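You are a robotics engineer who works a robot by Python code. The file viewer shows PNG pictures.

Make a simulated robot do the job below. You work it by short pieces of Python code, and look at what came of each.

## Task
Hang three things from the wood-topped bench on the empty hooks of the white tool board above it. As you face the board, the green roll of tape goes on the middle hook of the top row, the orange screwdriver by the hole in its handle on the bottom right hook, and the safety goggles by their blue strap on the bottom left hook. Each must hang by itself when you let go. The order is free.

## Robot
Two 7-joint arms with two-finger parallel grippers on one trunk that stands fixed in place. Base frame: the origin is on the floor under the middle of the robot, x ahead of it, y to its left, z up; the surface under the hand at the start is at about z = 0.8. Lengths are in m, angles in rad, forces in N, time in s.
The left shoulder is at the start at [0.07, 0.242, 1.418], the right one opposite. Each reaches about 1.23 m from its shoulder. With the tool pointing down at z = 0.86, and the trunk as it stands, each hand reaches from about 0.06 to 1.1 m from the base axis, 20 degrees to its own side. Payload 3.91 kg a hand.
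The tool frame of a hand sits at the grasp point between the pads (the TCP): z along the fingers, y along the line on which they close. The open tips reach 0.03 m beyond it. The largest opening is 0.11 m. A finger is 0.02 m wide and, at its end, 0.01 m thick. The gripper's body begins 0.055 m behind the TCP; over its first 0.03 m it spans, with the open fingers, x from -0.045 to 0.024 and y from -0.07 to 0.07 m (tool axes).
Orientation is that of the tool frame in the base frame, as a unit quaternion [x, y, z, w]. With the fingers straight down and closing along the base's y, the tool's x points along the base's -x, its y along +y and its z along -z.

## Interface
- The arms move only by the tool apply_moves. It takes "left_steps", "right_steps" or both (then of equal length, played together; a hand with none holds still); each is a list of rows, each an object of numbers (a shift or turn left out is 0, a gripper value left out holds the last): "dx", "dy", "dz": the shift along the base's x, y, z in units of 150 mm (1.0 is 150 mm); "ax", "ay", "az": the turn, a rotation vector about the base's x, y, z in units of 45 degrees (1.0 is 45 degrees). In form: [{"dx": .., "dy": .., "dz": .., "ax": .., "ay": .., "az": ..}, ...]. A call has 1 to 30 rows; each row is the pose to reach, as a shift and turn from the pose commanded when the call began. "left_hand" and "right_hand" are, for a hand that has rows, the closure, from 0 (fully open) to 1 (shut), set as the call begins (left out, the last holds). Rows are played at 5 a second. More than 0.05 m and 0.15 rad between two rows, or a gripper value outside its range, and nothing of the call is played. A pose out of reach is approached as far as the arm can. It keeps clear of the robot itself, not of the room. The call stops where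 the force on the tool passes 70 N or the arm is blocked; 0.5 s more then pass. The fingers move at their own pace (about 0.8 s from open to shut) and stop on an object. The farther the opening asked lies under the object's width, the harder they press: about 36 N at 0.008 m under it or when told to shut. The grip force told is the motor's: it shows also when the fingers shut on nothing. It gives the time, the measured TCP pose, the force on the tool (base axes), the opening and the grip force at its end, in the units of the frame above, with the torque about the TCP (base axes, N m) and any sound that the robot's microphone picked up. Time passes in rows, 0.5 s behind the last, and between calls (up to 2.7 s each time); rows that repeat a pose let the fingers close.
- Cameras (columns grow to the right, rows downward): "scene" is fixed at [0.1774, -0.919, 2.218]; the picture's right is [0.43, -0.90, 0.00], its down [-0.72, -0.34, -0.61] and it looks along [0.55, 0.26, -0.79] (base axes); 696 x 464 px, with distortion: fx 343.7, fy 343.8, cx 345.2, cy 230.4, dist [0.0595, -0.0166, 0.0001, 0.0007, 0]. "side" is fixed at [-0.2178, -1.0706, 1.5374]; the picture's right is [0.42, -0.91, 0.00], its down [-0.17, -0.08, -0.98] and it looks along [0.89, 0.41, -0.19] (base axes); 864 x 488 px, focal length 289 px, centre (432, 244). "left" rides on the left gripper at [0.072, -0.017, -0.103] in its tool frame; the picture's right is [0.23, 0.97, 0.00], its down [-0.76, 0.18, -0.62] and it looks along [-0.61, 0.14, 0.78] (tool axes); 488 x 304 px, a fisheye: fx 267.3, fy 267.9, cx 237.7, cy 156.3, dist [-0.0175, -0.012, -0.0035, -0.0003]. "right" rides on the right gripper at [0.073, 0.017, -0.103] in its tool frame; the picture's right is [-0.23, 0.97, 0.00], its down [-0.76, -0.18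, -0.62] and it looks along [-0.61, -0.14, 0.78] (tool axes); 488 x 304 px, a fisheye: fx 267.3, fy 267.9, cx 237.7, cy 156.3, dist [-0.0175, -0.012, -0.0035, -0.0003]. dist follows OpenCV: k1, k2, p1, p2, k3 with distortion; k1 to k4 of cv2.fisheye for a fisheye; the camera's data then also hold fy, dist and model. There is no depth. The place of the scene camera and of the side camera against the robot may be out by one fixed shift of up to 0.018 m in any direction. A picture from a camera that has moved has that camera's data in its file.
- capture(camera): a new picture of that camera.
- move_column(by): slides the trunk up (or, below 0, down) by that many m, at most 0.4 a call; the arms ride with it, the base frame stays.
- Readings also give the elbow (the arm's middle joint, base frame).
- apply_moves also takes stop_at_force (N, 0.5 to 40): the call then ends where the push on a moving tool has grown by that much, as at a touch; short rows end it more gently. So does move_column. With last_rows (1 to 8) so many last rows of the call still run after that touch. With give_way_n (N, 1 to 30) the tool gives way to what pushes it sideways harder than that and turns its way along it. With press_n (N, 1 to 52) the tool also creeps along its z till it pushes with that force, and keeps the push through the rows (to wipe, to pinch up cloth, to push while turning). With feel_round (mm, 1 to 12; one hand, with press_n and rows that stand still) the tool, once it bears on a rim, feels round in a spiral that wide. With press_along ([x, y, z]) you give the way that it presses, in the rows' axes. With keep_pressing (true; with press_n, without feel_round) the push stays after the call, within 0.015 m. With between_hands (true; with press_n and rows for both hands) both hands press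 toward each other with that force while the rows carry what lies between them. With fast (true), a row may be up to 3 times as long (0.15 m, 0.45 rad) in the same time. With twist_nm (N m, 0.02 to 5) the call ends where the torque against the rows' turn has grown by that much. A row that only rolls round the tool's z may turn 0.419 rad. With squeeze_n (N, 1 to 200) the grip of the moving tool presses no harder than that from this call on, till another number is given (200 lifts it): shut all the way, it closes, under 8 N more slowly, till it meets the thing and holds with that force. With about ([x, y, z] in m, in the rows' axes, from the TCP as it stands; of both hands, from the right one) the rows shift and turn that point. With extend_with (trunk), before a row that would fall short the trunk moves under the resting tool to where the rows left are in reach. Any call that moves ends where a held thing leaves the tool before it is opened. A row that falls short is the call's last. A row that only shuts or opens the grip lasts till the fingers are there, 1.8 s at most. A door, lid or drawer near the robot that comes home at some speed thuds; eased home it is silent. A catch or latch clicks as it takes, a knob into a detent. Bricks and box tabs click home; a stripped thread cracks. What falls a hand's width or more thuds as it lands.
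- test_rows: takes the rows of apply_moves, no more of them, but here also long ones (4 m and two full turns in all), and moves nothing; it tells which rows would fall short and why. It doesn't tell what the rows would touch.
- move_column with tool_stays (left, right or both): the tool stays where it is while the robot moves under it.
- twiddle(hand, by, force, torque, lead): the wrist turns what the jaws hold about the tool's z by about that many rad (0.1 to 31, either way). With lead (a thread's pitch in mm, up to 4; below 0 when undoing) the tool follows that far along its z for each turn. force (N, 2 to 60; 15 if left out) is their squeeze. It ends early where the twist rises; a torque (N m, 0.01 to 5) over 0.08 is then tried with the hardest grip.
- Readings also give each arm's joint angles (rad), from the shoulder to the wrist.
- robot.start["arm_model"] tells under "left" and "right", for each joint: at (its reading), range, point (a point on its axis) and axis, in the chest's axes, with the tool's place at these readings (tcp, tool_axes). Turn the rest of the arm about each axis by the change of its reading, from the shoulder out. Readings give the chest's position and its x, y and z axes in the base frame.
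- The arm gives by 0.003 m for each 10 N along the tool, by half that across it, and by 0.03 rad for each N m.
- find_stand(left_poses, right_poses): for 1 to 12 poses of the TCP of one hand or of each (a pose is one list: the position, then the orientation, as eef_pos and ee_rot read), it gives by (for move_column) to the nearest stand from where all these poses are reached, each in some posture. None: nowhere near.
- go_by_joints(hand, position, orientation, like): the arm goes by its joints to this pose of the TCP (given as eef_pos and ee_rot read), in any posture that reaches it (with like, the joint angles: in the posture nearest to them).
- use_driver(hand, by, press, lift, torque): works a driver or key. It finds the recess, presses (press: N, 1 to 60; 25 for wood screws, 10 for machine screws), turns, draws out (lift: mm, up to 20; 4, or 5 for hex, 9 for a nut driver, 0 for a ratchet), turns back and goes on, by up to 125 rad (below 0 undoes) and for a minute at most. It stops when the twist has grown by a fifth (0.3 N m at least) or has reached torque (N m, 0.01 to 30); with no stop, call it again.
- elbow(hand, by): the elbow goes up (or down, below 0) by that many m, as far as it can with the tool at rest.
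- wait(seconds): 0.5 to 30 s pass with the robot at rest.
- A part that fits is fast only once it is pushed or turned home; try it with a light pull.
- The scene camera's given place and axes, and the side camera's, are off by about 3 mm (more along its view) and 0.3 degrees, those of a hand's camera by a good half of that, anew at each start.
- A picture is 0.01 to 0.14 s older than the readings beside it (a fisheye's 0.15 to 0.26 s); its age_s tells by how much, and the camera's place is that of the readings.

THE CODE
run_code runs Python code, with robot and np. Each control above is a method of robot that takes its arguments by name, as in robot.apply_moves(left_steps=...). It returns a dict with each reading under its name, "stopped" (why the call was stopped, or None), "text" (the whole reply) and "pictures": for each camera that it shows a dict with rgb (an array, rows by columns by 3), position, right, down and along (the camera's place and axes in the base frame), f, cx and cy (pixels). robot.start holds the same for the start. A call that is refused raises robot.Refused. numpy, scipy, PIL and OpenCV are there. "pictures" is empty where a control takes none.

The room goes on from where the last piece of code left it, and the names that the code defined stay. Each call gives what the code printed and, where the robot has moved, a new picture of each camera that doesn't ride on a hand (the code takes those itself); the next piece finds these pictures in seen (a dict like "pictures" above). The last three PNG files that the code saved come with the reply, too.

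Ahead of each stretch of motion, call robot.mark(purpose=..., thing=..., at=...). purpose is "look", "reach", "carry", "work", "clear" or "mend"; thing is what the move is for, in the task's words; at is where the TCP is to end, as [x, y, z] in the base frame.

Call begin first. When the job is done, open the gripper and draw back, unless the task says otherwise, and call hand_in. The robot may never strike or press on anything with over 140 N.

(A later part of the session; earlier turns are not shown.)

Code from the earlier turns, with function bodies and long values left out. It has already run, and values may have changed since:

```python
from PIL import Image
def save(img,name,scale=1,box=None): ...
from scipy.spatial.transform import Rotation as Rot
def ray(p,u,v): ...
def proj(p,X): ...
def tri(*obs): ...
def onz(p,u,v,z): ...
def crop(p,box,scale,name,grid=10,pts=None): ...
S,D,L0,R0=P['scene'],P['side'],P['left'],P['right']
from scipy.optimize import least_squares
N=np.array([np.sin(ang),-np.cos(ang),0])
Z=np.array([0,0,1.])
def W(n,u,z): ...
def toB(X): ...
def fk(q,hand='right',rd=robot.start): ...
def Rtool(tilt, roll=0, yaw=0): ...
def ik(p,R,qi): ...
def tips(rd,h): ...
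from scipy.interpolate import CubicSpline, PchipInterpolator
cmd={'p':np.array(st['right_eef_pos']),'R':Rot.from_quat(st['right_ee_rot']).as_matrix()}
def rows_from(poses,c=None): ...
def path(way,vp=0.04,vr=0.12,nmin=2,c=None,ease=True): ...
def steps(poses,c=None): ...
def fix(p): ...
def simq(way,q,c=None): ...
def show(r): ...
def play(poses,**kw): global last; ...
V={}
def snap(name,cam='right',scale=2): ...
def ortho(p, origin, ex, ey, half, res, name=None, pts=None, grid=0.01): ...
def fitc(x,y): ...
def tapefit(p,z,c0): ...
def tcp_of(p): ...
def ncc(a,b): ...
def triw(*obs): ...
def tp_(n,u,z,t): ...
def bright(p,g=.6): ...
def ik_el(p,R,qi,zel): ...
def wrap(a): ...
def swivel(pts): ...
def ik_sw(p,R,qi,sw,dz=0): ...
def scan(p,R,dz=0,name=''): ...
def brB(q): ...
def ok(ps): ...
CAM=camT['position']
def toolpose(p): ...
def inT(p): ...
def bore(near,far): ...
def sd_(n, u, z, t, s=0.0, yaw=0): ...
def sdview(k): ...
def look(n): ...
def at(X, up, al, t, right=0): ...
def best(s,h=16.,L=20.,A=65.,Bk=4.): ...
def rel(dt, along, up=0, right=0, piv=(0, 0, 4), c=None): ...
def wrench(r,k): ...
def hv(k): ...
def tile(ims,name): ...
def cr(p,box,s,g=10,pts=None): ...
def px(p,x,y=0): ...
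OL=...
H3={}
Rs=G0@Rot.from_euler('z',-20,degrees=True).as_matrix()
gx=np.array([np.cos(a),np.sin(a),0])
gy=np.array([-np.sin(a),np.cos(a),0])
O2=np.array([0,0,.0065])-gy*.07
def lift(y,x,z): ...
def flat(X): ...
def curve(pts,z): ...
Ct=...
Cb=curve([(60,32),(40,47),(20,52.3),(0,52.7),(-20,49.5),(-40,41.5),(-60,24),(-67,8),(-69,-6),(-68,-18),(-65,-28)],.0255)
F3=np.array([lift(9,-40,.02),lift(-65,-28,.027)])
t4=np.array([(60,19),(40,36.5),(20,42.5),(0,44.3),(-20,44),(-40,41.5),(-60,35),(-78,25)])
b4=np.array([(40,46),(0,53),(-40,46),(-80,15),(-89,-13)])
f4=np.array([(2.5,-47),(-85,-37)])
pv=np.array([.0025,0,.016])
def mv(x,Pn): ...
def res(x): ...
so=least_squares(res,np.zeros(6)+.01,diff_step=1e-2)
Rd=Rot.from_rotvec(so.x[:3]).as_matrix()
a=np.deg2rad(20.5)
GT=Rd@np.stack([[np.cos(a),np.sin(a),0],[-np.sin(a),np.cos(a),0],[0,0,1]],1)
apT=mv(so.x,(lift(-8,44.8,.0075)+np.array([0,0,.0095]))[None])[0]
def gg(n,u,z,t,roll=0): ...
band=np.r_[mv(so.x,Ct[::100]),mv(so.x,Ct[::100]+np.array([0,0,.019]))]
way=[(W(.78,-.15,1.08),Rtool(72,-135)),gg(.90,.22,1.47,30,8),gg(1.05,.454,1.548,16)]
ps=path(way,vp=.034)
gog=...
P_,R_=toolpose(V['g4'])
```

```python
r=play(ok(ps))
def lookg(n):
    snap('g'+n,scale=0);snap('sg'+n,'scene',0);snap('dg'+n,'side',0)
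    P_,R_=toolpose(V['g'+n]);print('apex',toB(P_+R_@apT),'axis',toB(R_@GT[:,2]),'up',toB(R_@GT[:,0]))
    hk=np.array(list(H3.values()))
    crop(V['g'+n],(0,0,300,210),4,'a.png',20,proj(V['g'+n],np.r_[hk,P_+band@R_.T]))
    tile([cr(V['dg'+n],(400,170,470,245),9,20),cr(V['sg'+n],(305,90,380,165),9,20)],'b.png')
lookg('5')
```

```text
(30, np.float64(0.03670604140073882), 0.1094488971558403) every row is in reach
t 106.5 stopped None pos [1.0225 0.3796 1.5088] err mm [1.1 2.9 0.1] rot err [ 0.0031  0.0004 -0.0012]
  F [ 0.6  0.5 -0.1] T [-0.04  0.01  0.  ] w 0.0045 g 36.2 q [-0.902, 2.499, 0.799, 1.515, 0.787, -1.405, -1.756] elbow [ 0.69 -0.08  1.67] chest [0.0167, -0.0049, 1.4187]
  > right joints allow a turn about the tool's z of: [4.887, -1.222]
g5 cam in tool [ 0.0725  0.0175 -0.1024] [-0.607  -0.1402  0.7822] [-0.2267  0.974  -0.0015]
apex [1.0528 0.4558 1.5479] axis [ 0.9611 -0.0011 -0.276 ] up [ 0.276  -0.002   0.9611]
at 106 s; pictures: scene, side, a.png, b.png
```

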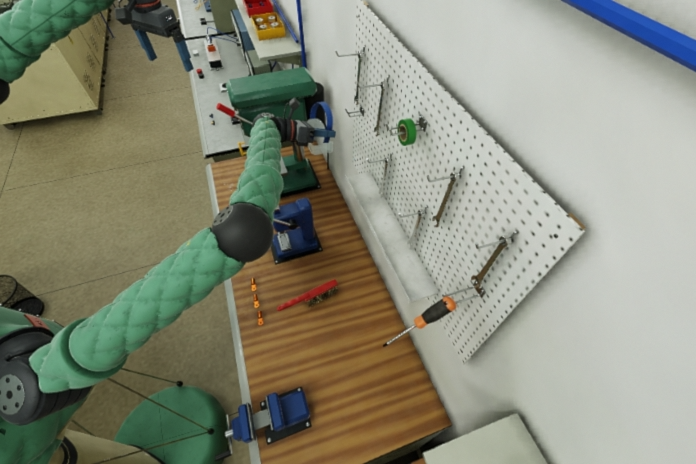

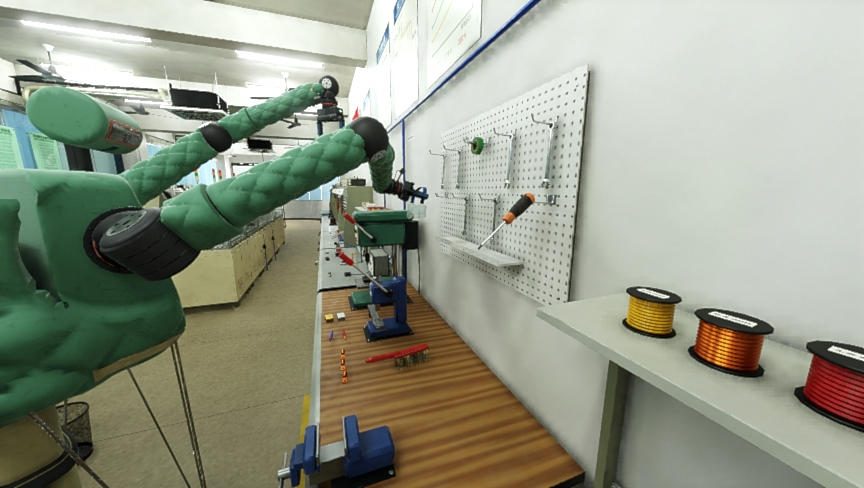

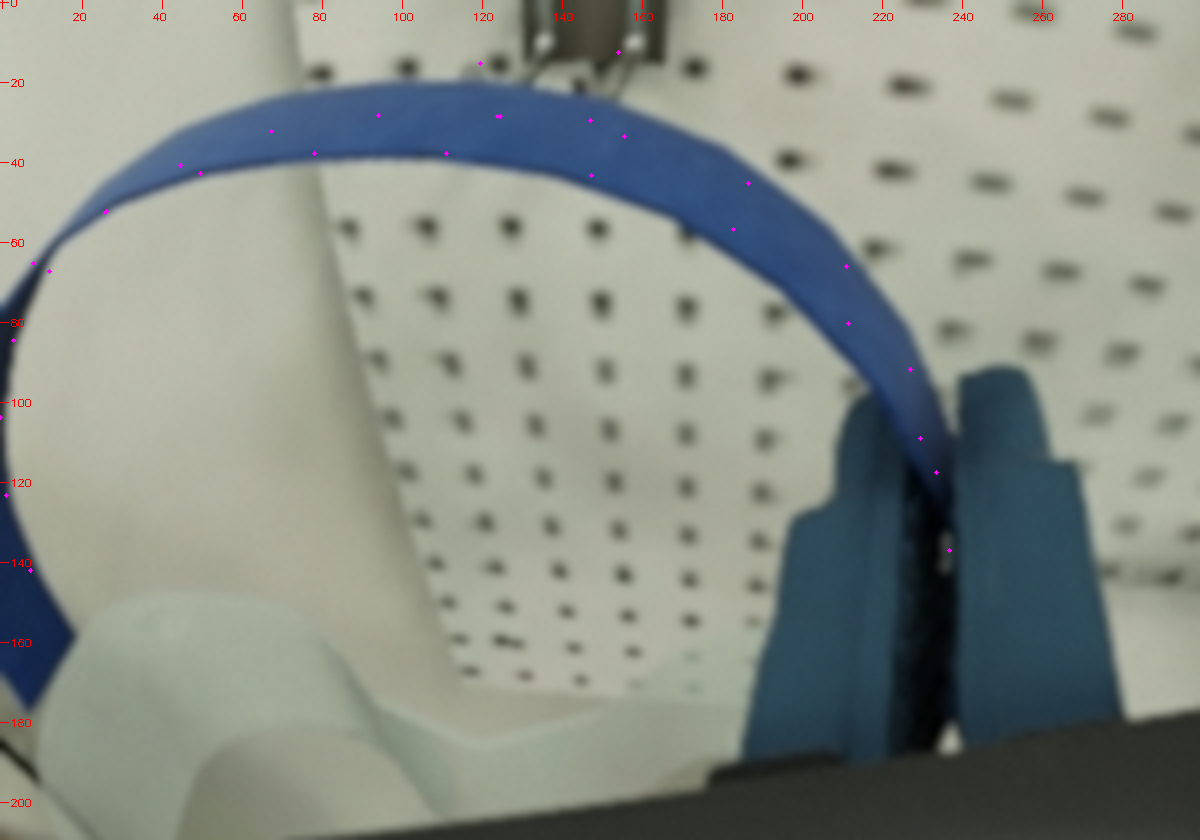

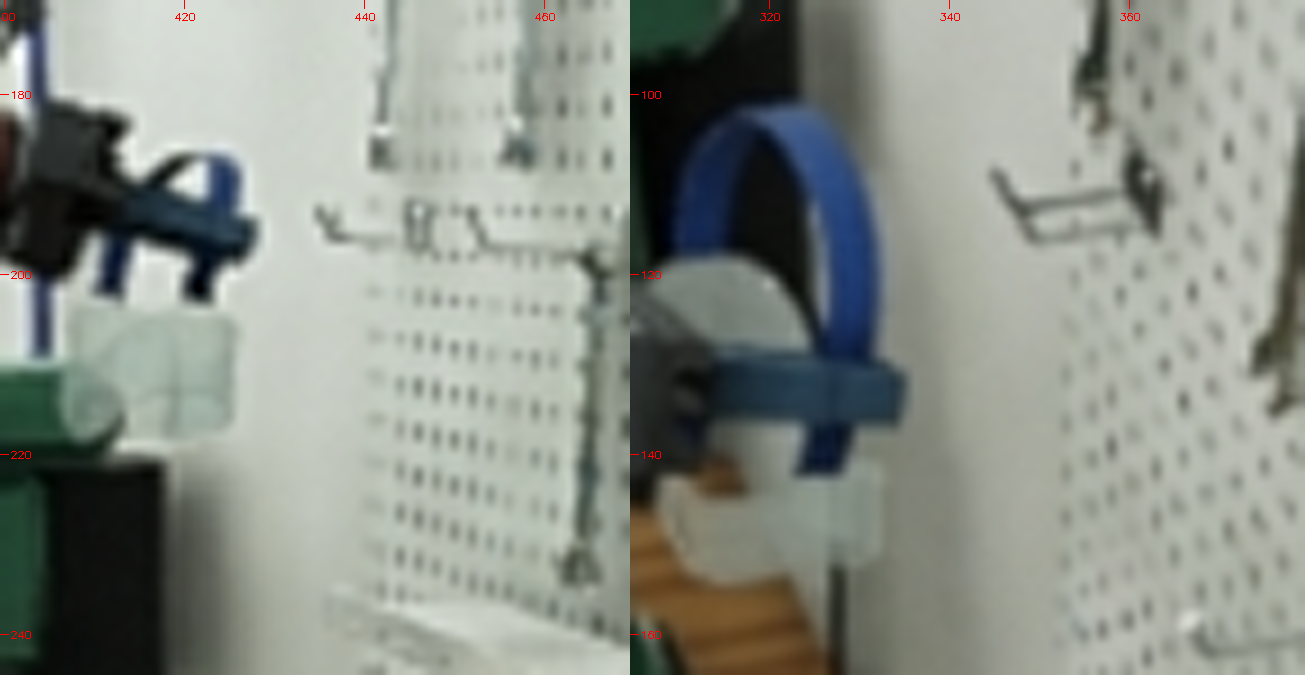

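```python
ug=.4535
print(robot.test_rows(right_steps=rows_from([gg(1.11,ug,1.539,9),gg(1.142,ug,1.53,6),gg(1.147,ug,1.51,5),gg(1.0,ug,1.51,5)]))['text'])
r=play(ok(path([gg(1.110,ug,1.539,9)],vp=.018,vr=.05)))
lookg('6')
```

```text
every row is in reach
(6, np.float64(0.01628865619211652), 0.0300918836550748) every row is in reach
t 108.2 stopped None pos [1.0874 0.3783 1.4965] err mm [ 0.9  2.1 -0. ] rot err [-0.0014 -0.002  -0.0032]
  F [-0.7 -0.3 -0.1] T [-0.04  0.   -0.01] w 0.0045 g 36.1 q [-0.965, 2.519, 0.759, 1.386, 0.649, -1.321, -1.714] elbow [ 0.7  -0.06  1.65] chest [0.0165, -0.0045, 1.4183]
  > right joints allow a turn about the tool's z of: [4.887, -1.222]
g6 cam in tool [ 0.0732  0.0173 -0.1042] [-0.6061 -0.1421  0.7826] [-0.2263  0.9741  0.0016]
apex [1.1109 0.4555 1.5395] axis [ 0.988  -0.001  -0.1544] up [0.1544 0.0026 0.988 ]
at 108 s; pictures: scene, side, a.png, b.png
```

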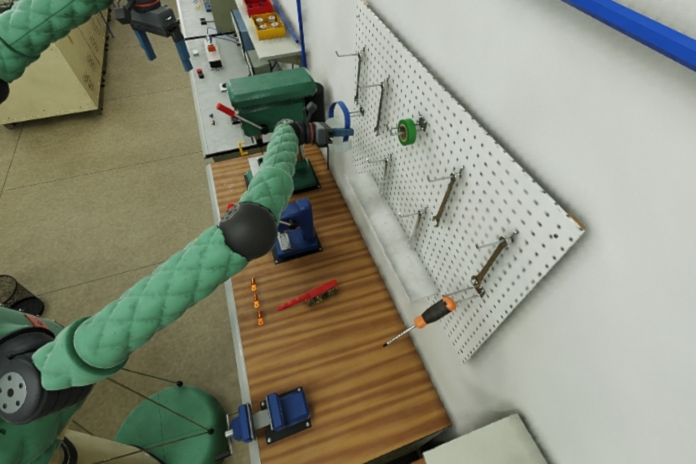

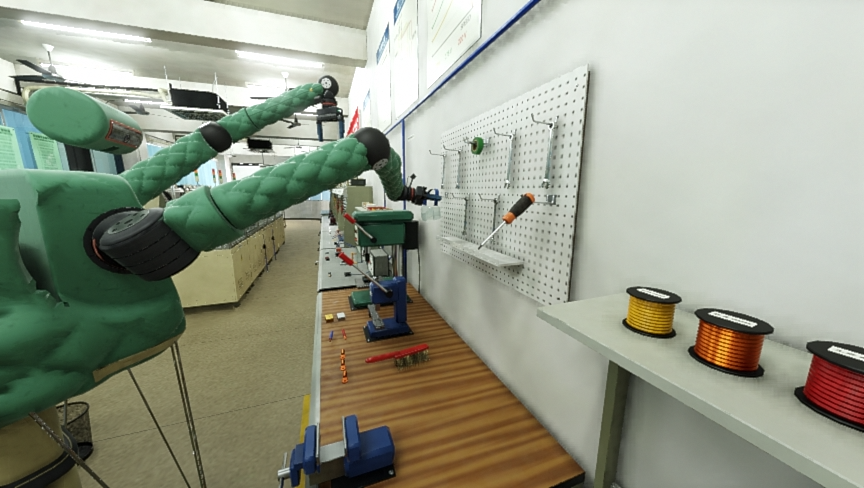

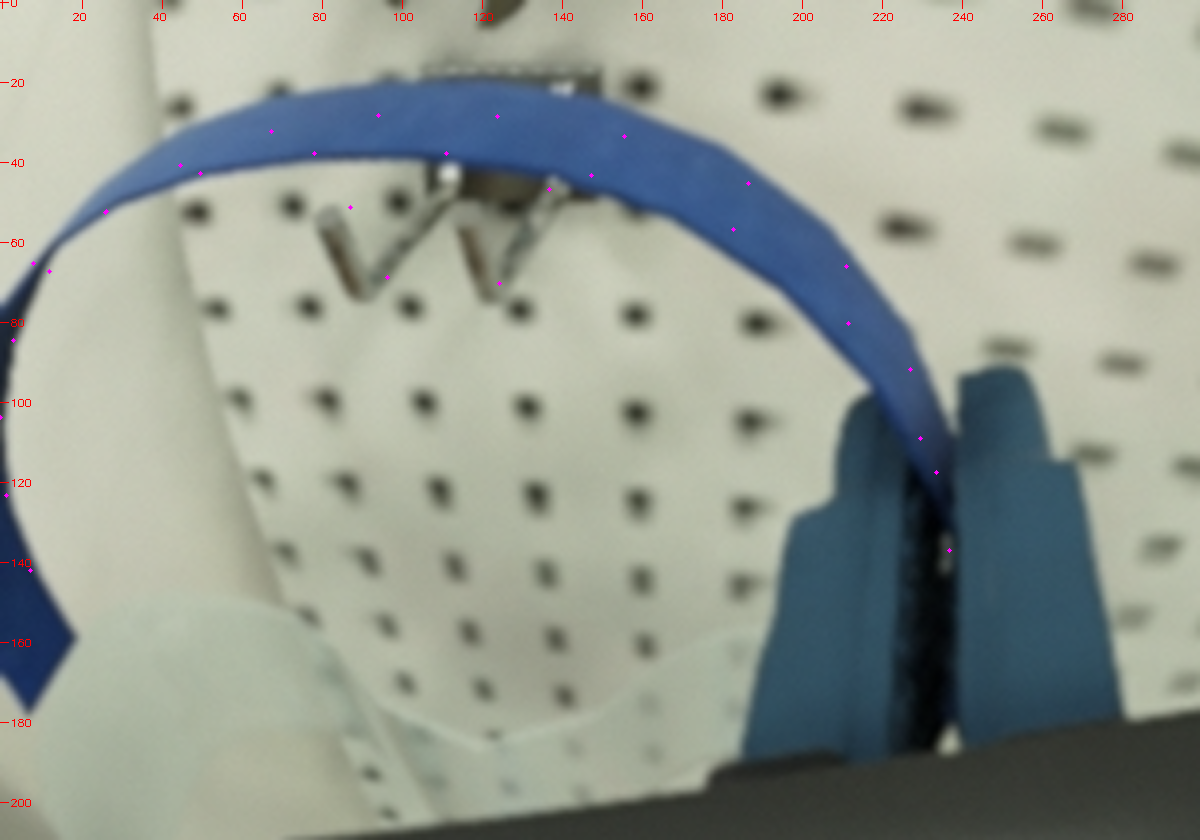

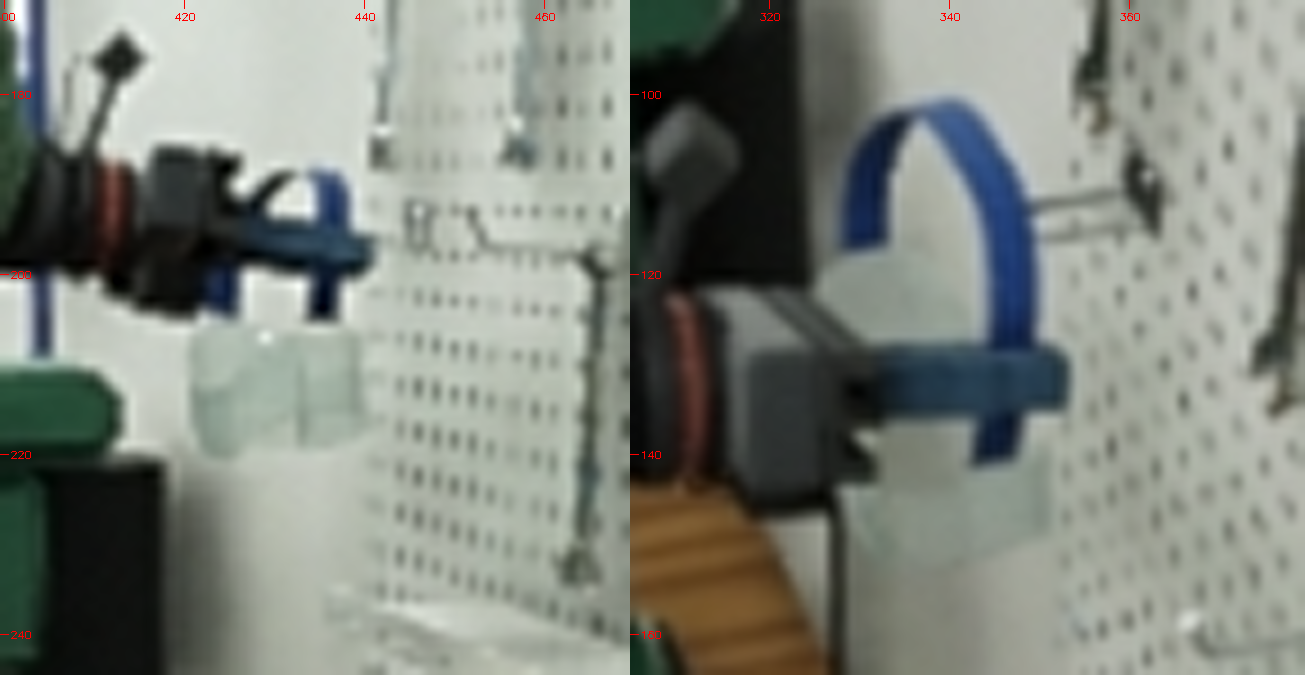

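```python
for k,uv in(('Lb',(90.3,71.8)),('Rb',(123,72.3)),('Lt',(81.7,53)),('Rr',(138.5,46.5))):
    H3[k],e=triw(*OL[k],(V['g6'],*uv));print(k,toB(H3[k]),e)
hb=toB((H3['Lb']+H3['Rb'])/2);ug=hb[1]-.002;n1=hb[0]+.014;print(ug,n1)
ps=ok(path([gg(n1-.013,ug,1.536,7),gg(n1-.003,ug,1.527,5.5),gg(n1,ug,hb[2]+.0045,5)],vp=.004,vr=.05))
r=play(ps,stop_at_force=2.5)
lookg('7')
```

```text
Lb [1.1374 0.4692 1.5019] [-1.3  0.6  0.4  0.3  0.5 -0.   1.3  0.1  0.1  0. ]
Rb [1.1336 0.4455 1.5042] [-0.7  0.2  0.9  0.8 -0.1  0.1  1.1 -0.2 -0.1 -0.2]
Lt [1.127  0.468  1.5206] [-1.4  0.1 -0.2  0.1  0.6  0.4  0.7 -0.1  0.2  0.2]
Rr [1.1786 0.4468 1.5004] [-0.6 -0.2  1.2  0.3 -0.4 -0.4 -0.2 -0.4 -0.1 -0.1]
0.45535170819186455 1.1494926085578636
(18, np.float64(0.004294695734180556), 0.006986110298074843) every row is in reach
t 112.8 stopped None pos [1.1306 0.3792 1.4642] err mm [1.6 1.2 0.6] rot err [ 0.0003 -0.0044 -0.0055]
  F [ 0.3 -0.3 -1. ] T [-0.06 -0.01 -0.01] w 0.0044 g 35.9 q [-1.033, 2.543, 0.721, 1.288, 0.567, -1.262, -1.639] elbow [ 0.71 -0.04  1.63] chest [0.017, -0.0045, 1.4183]
  > right joints allow a turn about the tool's z of: [4.712, -1.222]
g7 cam in tool [ 0.0729  0.0184 -0.1034] [-0.6076 -0.1435  0.7812] [-0.2285  0.9736  0.0013]
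apex [1.1518 0.4551 1.5089] axis [ 0.9964 -0.0038 -0.0847] up [ 0.0847 -0.0014  0.9964]
at 113 s; pictures: scene, side, a.png, b.png
```

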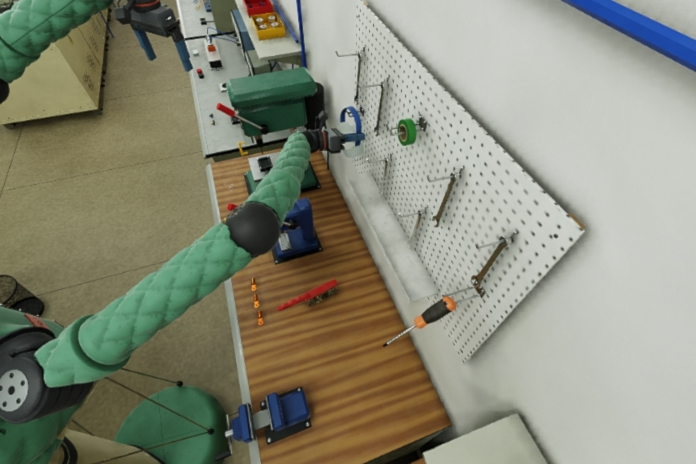

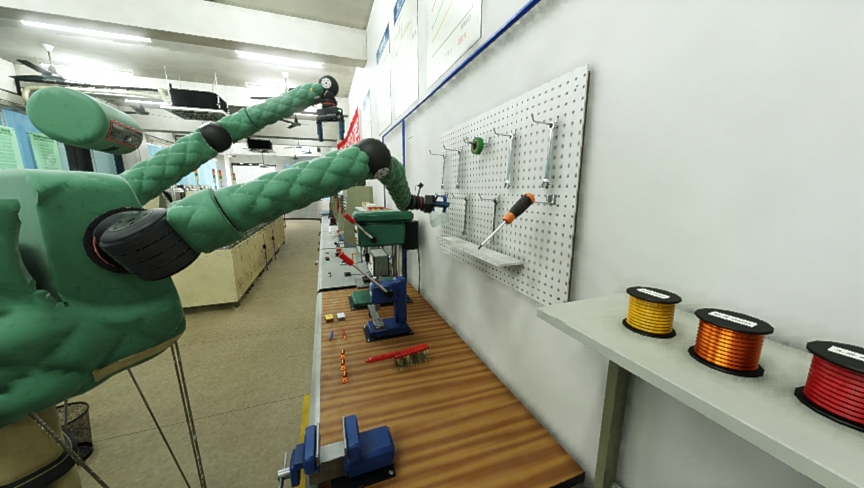

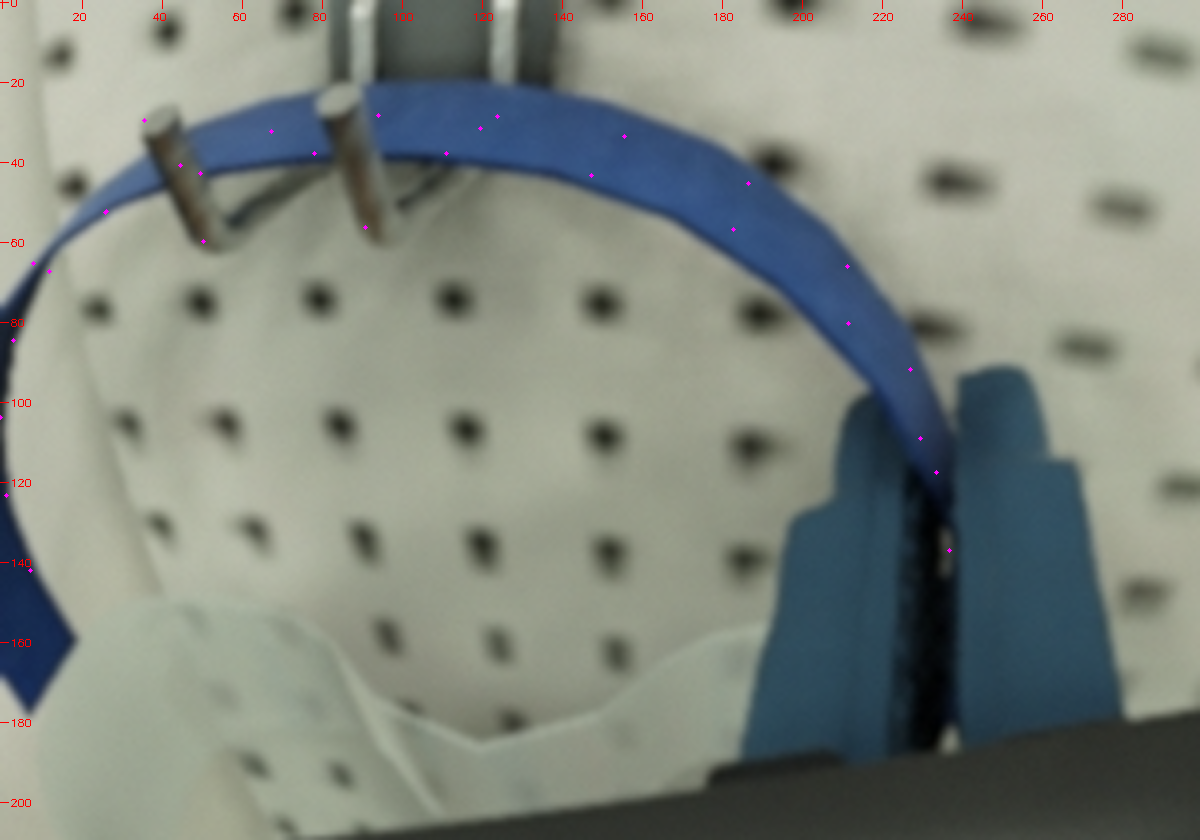

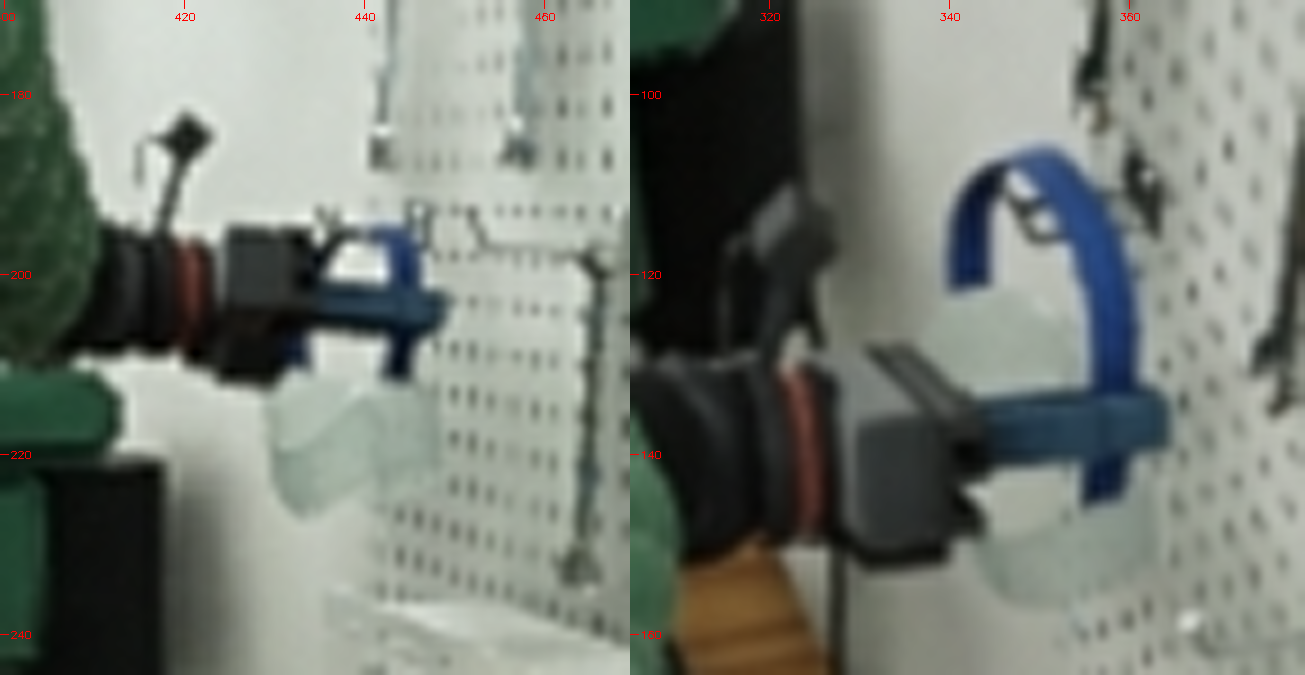

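```python
p1=cmd['p']-Z*.001
back=p1-cmd['R'][:,2]*.16
print(robot.test_rows(right_steps=rows_from([(back,cmd['R'])]))['text'])
robot.mark(purpose='clear',thing='safety goggles',at=back.tolist())
r=play([(p1,cmd['R'])]*3,right_hand=0.72)
snap('g8',scale=0)
r=play(ok(path([(back,cmd['R'])],vp=.022)))
snap('g9',scale=0);snap('sg9','scene',0);snap('dg9','side',0)
Image.fromarray(np.vstack([cr(V[k],(0,0,400,200),3,20) for k in('g8','g9')])).save('a.png')
tile([cr(V['dg9'],(415,100,575,275),4,20),cr(V['sg9'],(315,40,475,215),4,20)],'b.png')
```

```text
every row is in reach
t 114.0 stopped None pos [1.1307 0.3784 1.4624] err mm [ 1.7  0.4 -0.2] rot err [ 0.004  -0.0014 -0.0044]
  F [ 0.3 -0.3  0.5] T [-0.04  0.02  0.  ] w 0.0307 g 0.1 q [-1.033, 2.543, 0.721, 1.288, 0.567, -1.262, -1.639] elbow [ 0.71 -0.04  1.63] chest [0.0167, -0.0045, 1.4183]
  > right joints allow a turn about the tool's z of: [4.712, -1.222]
g8 cam in tool [ 0.0734  0.0158 -0.1034] [-0.6074 -0.1398  0.7819] [-0.2255  0.9743 -0.0009]
(10, np.float64(0.019851116625310337), 3.9860910728675895e-17) every row is in reach
t 116.5 stopped None pos [0.9719 0.3936 1.4761] err mm [1.7 0.6 0.5] rot err [ 0.004  -0.0014 -0.0044]
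  F [0.6 0.1 0. ] T [-0.01 -0.04 -0.02] w 0.0307 g 0.1 q [-0.923, 2.539, 0.747, 1.635, 0.606, -1.546, -1.566] elbow [ 0.69 -0.06  1.67] chest [0.015, -0.0036, 1.419]
  > right joints allow a turn about the tool's z of: [4.712, -1.396]
g9 cam in tool [ 0.0721  0.0163 -0.1034] [-0.6074 -0.1408  0.7819] [-0.2249  0.9744  0.0007]
at 116 s; pictures: scene, side, a.png, b.png
```

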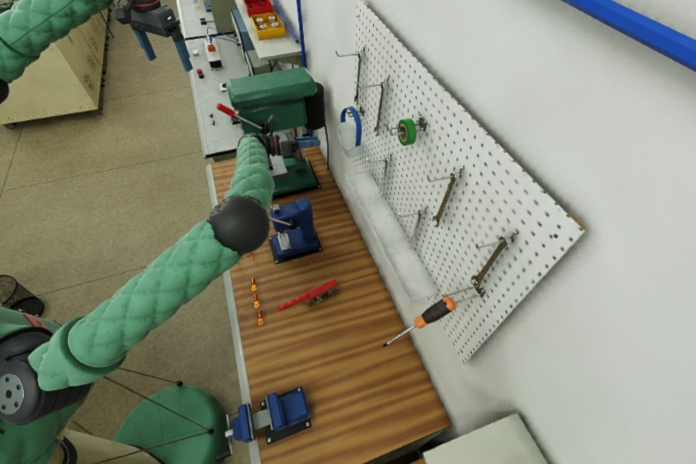

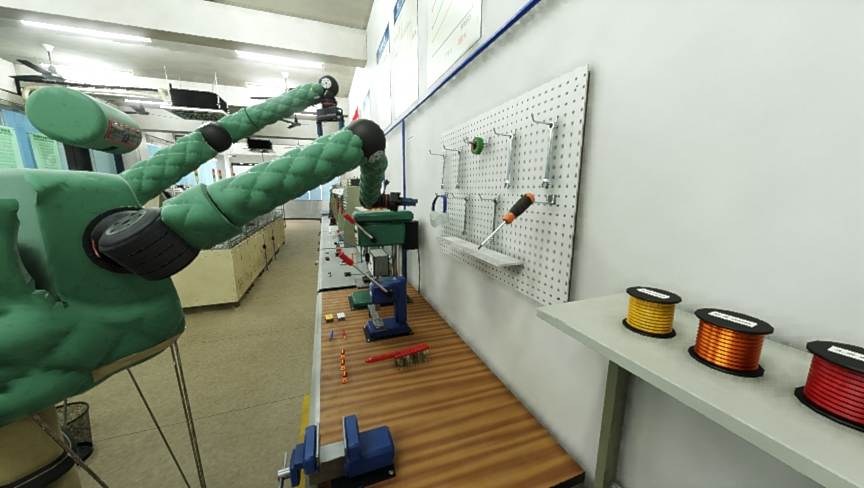

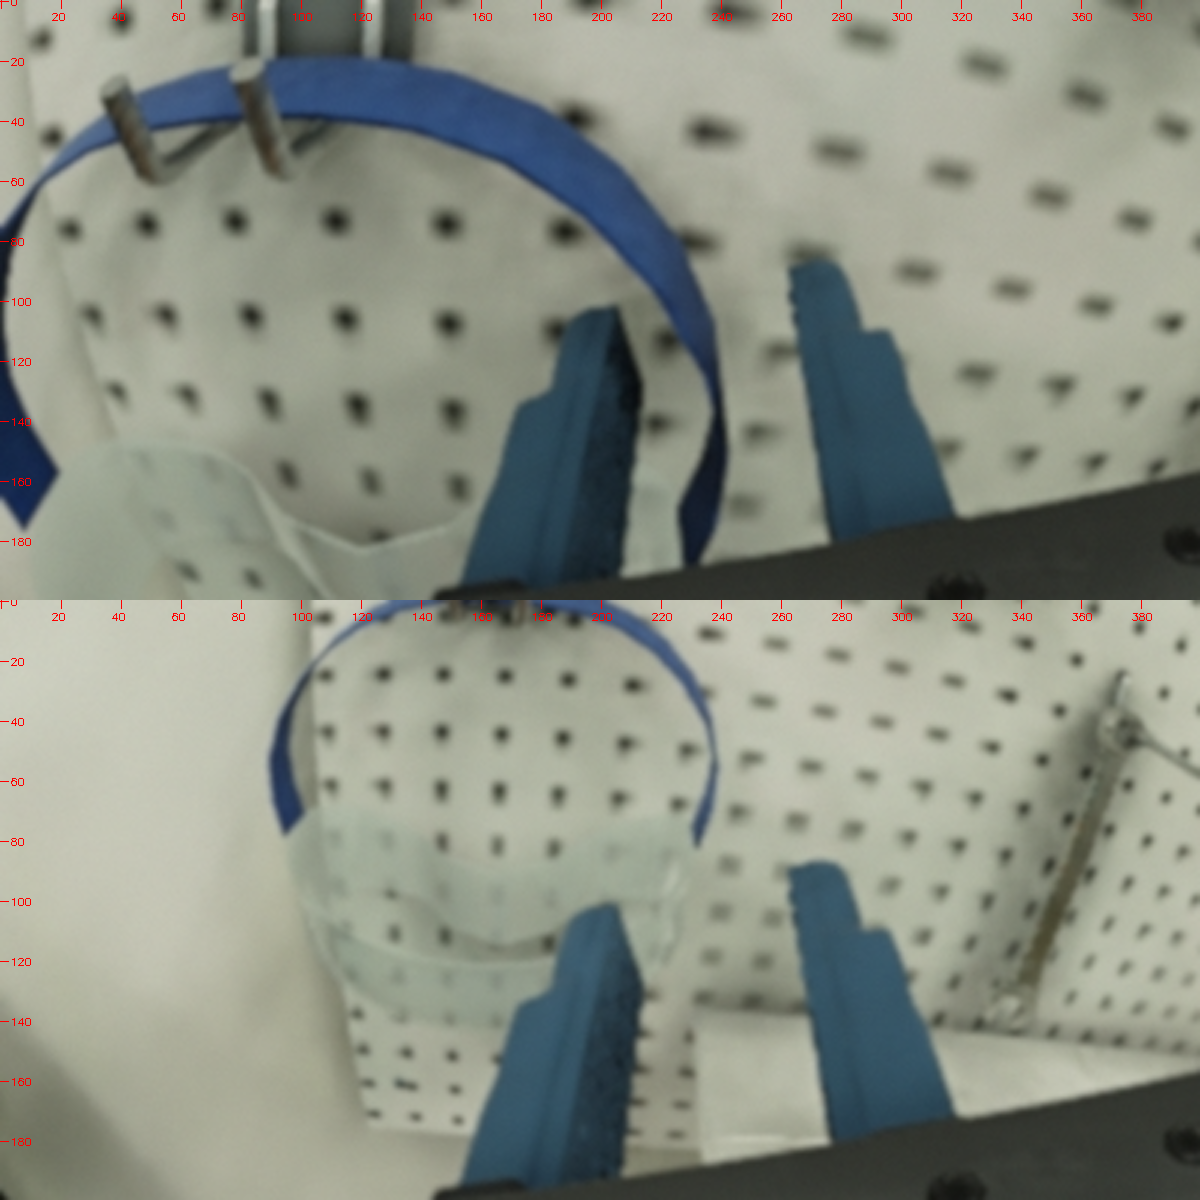

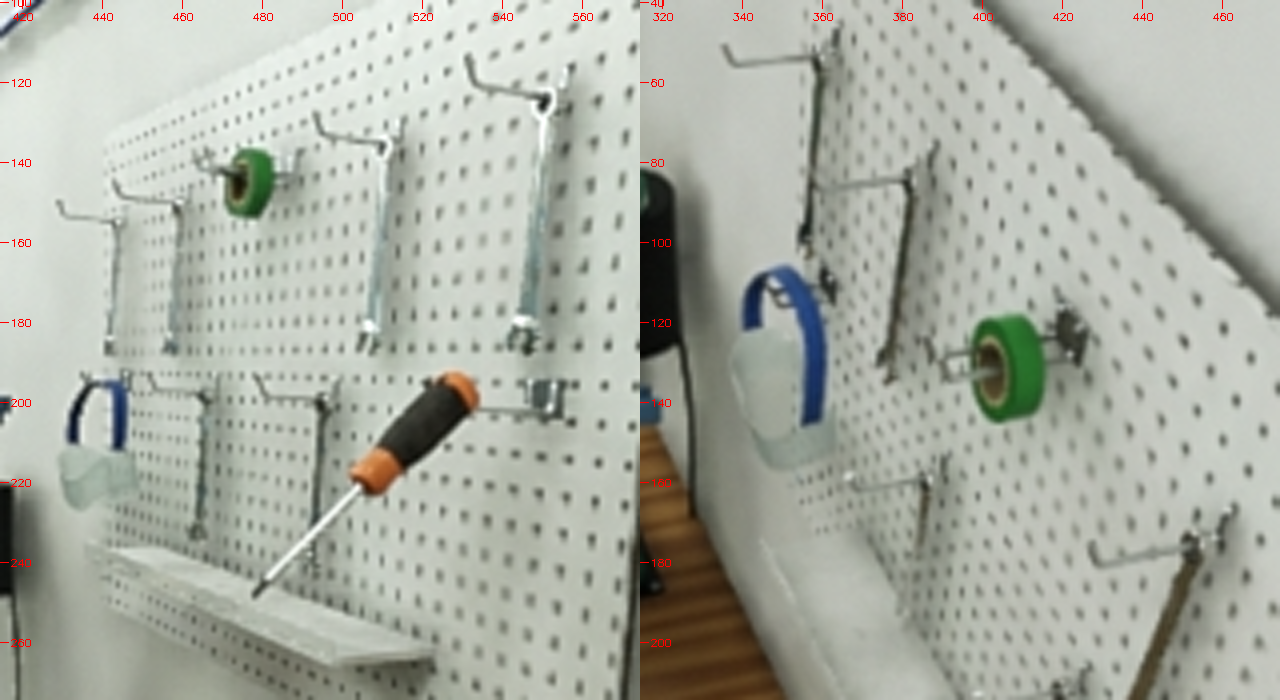

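```python
tile([cr(S,(205,60,540,450),2,40),cr(V['sg9'],(205,60,540,450),2,40)],'a.png')
tile([cr(V[k],(468,182,562,256),7,20) for k in('d20','dg9')],'b.png')
print('screwdriver tip',toB(tri((V['sg9'],383,345.7),(V['dg9'],477.7,249))[0]))
```

```text
screwdriver tip [ 0.9431 -0.2933  1.3859]
at 116 s; pictures: a.png, b.png
```

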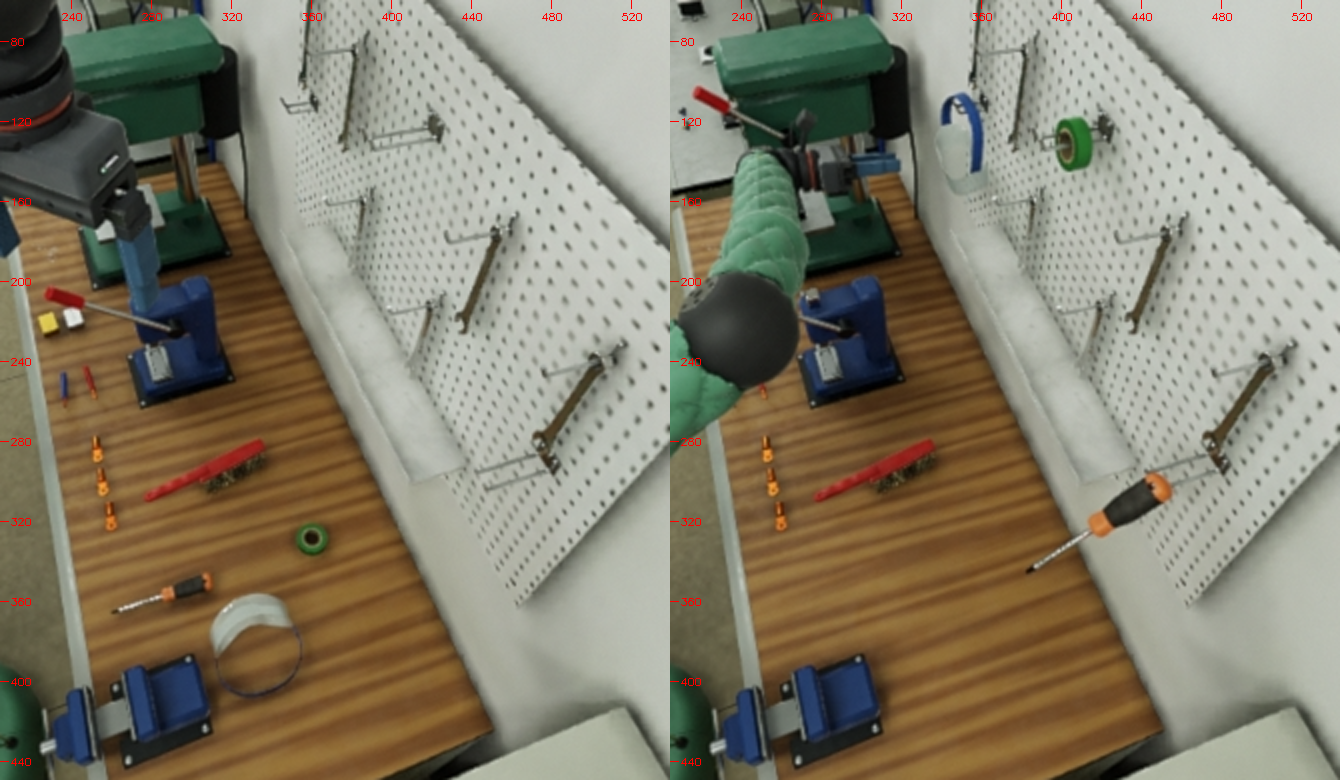

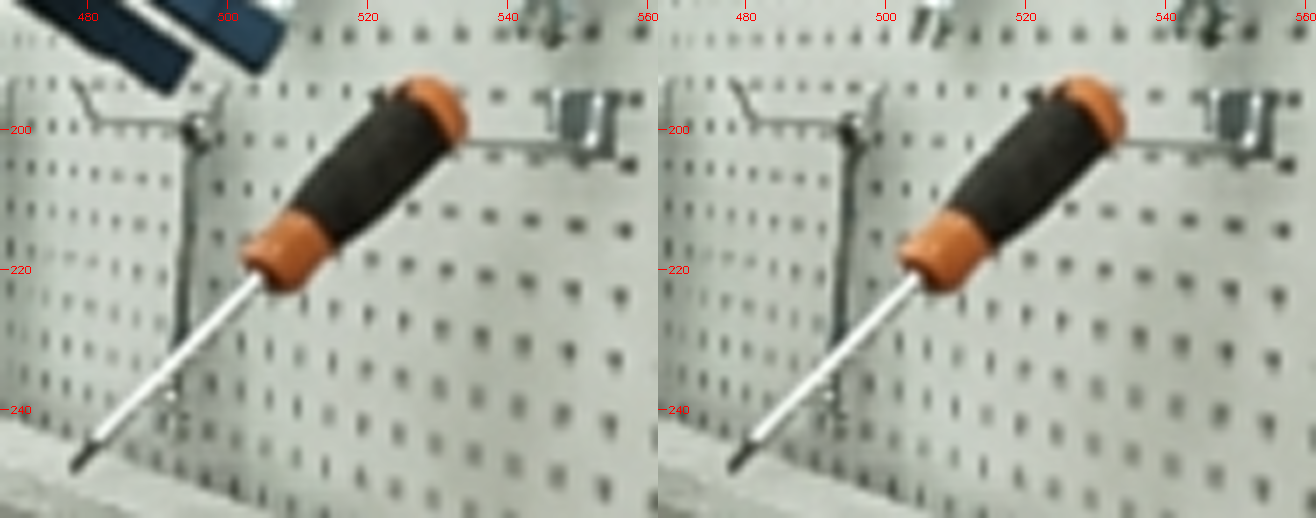

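```python
back=cmd['p']-N*.06
robot.mark(purpose='clear',thing='safety goggles',at=back.tolist())
r=play(ok(path([(back,cmd['R'])],vp=.025)),right_hand=0.0)
```

```text
(5, np.float64(0.01960784313725497), 2.5289215101204885e-16) every row is in reach
t 118.0 stopped None pos [0.9106 0.3922 1.4755] err mm [ 0.4 -0.8 -0.1] rot err [ 0.0014  0.003  -0.0006]
  F [-0.6  0.  -0.4] T [ 0.    0.01 -0.03] w 0.1093 g 0.0 q [-0.894, 2.546, 0.768, 1.752, 0.635, -1.648, -1.532] elbow [ 0.69 -0.06  1.69] chest [0.0147, -0.0032, 1.4185]
  > right joints allow a turn about the tool's z of: [4.712, -1.396]
at 118 s; pictures: scene, side
```

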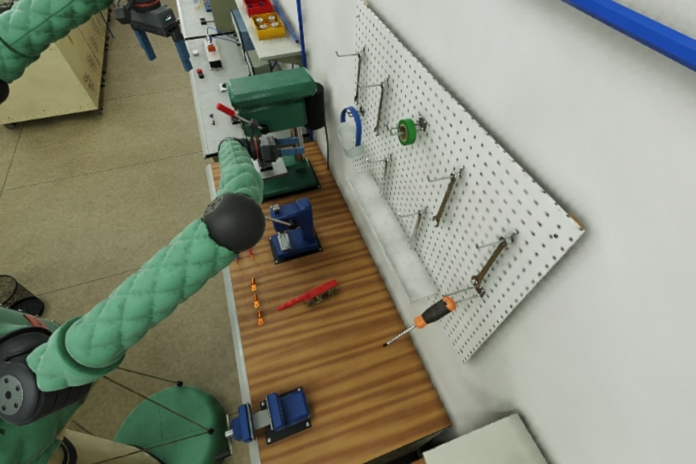

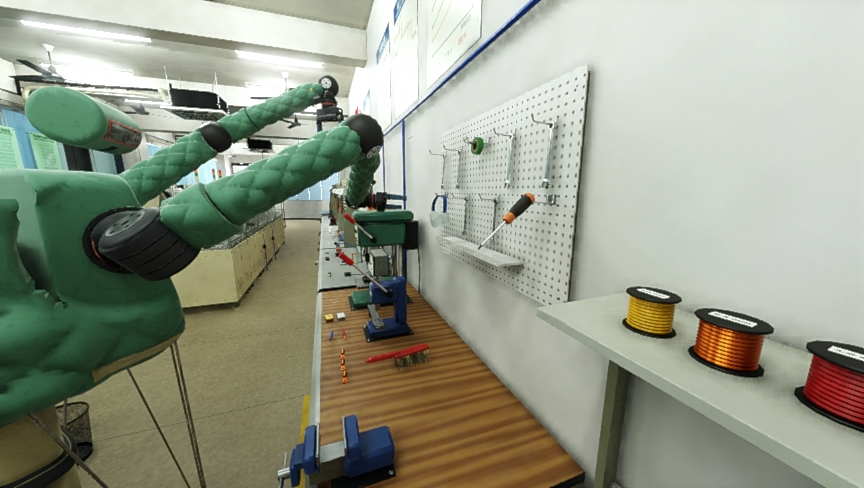

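Request:
hand_in()

```text
Handed in.
```

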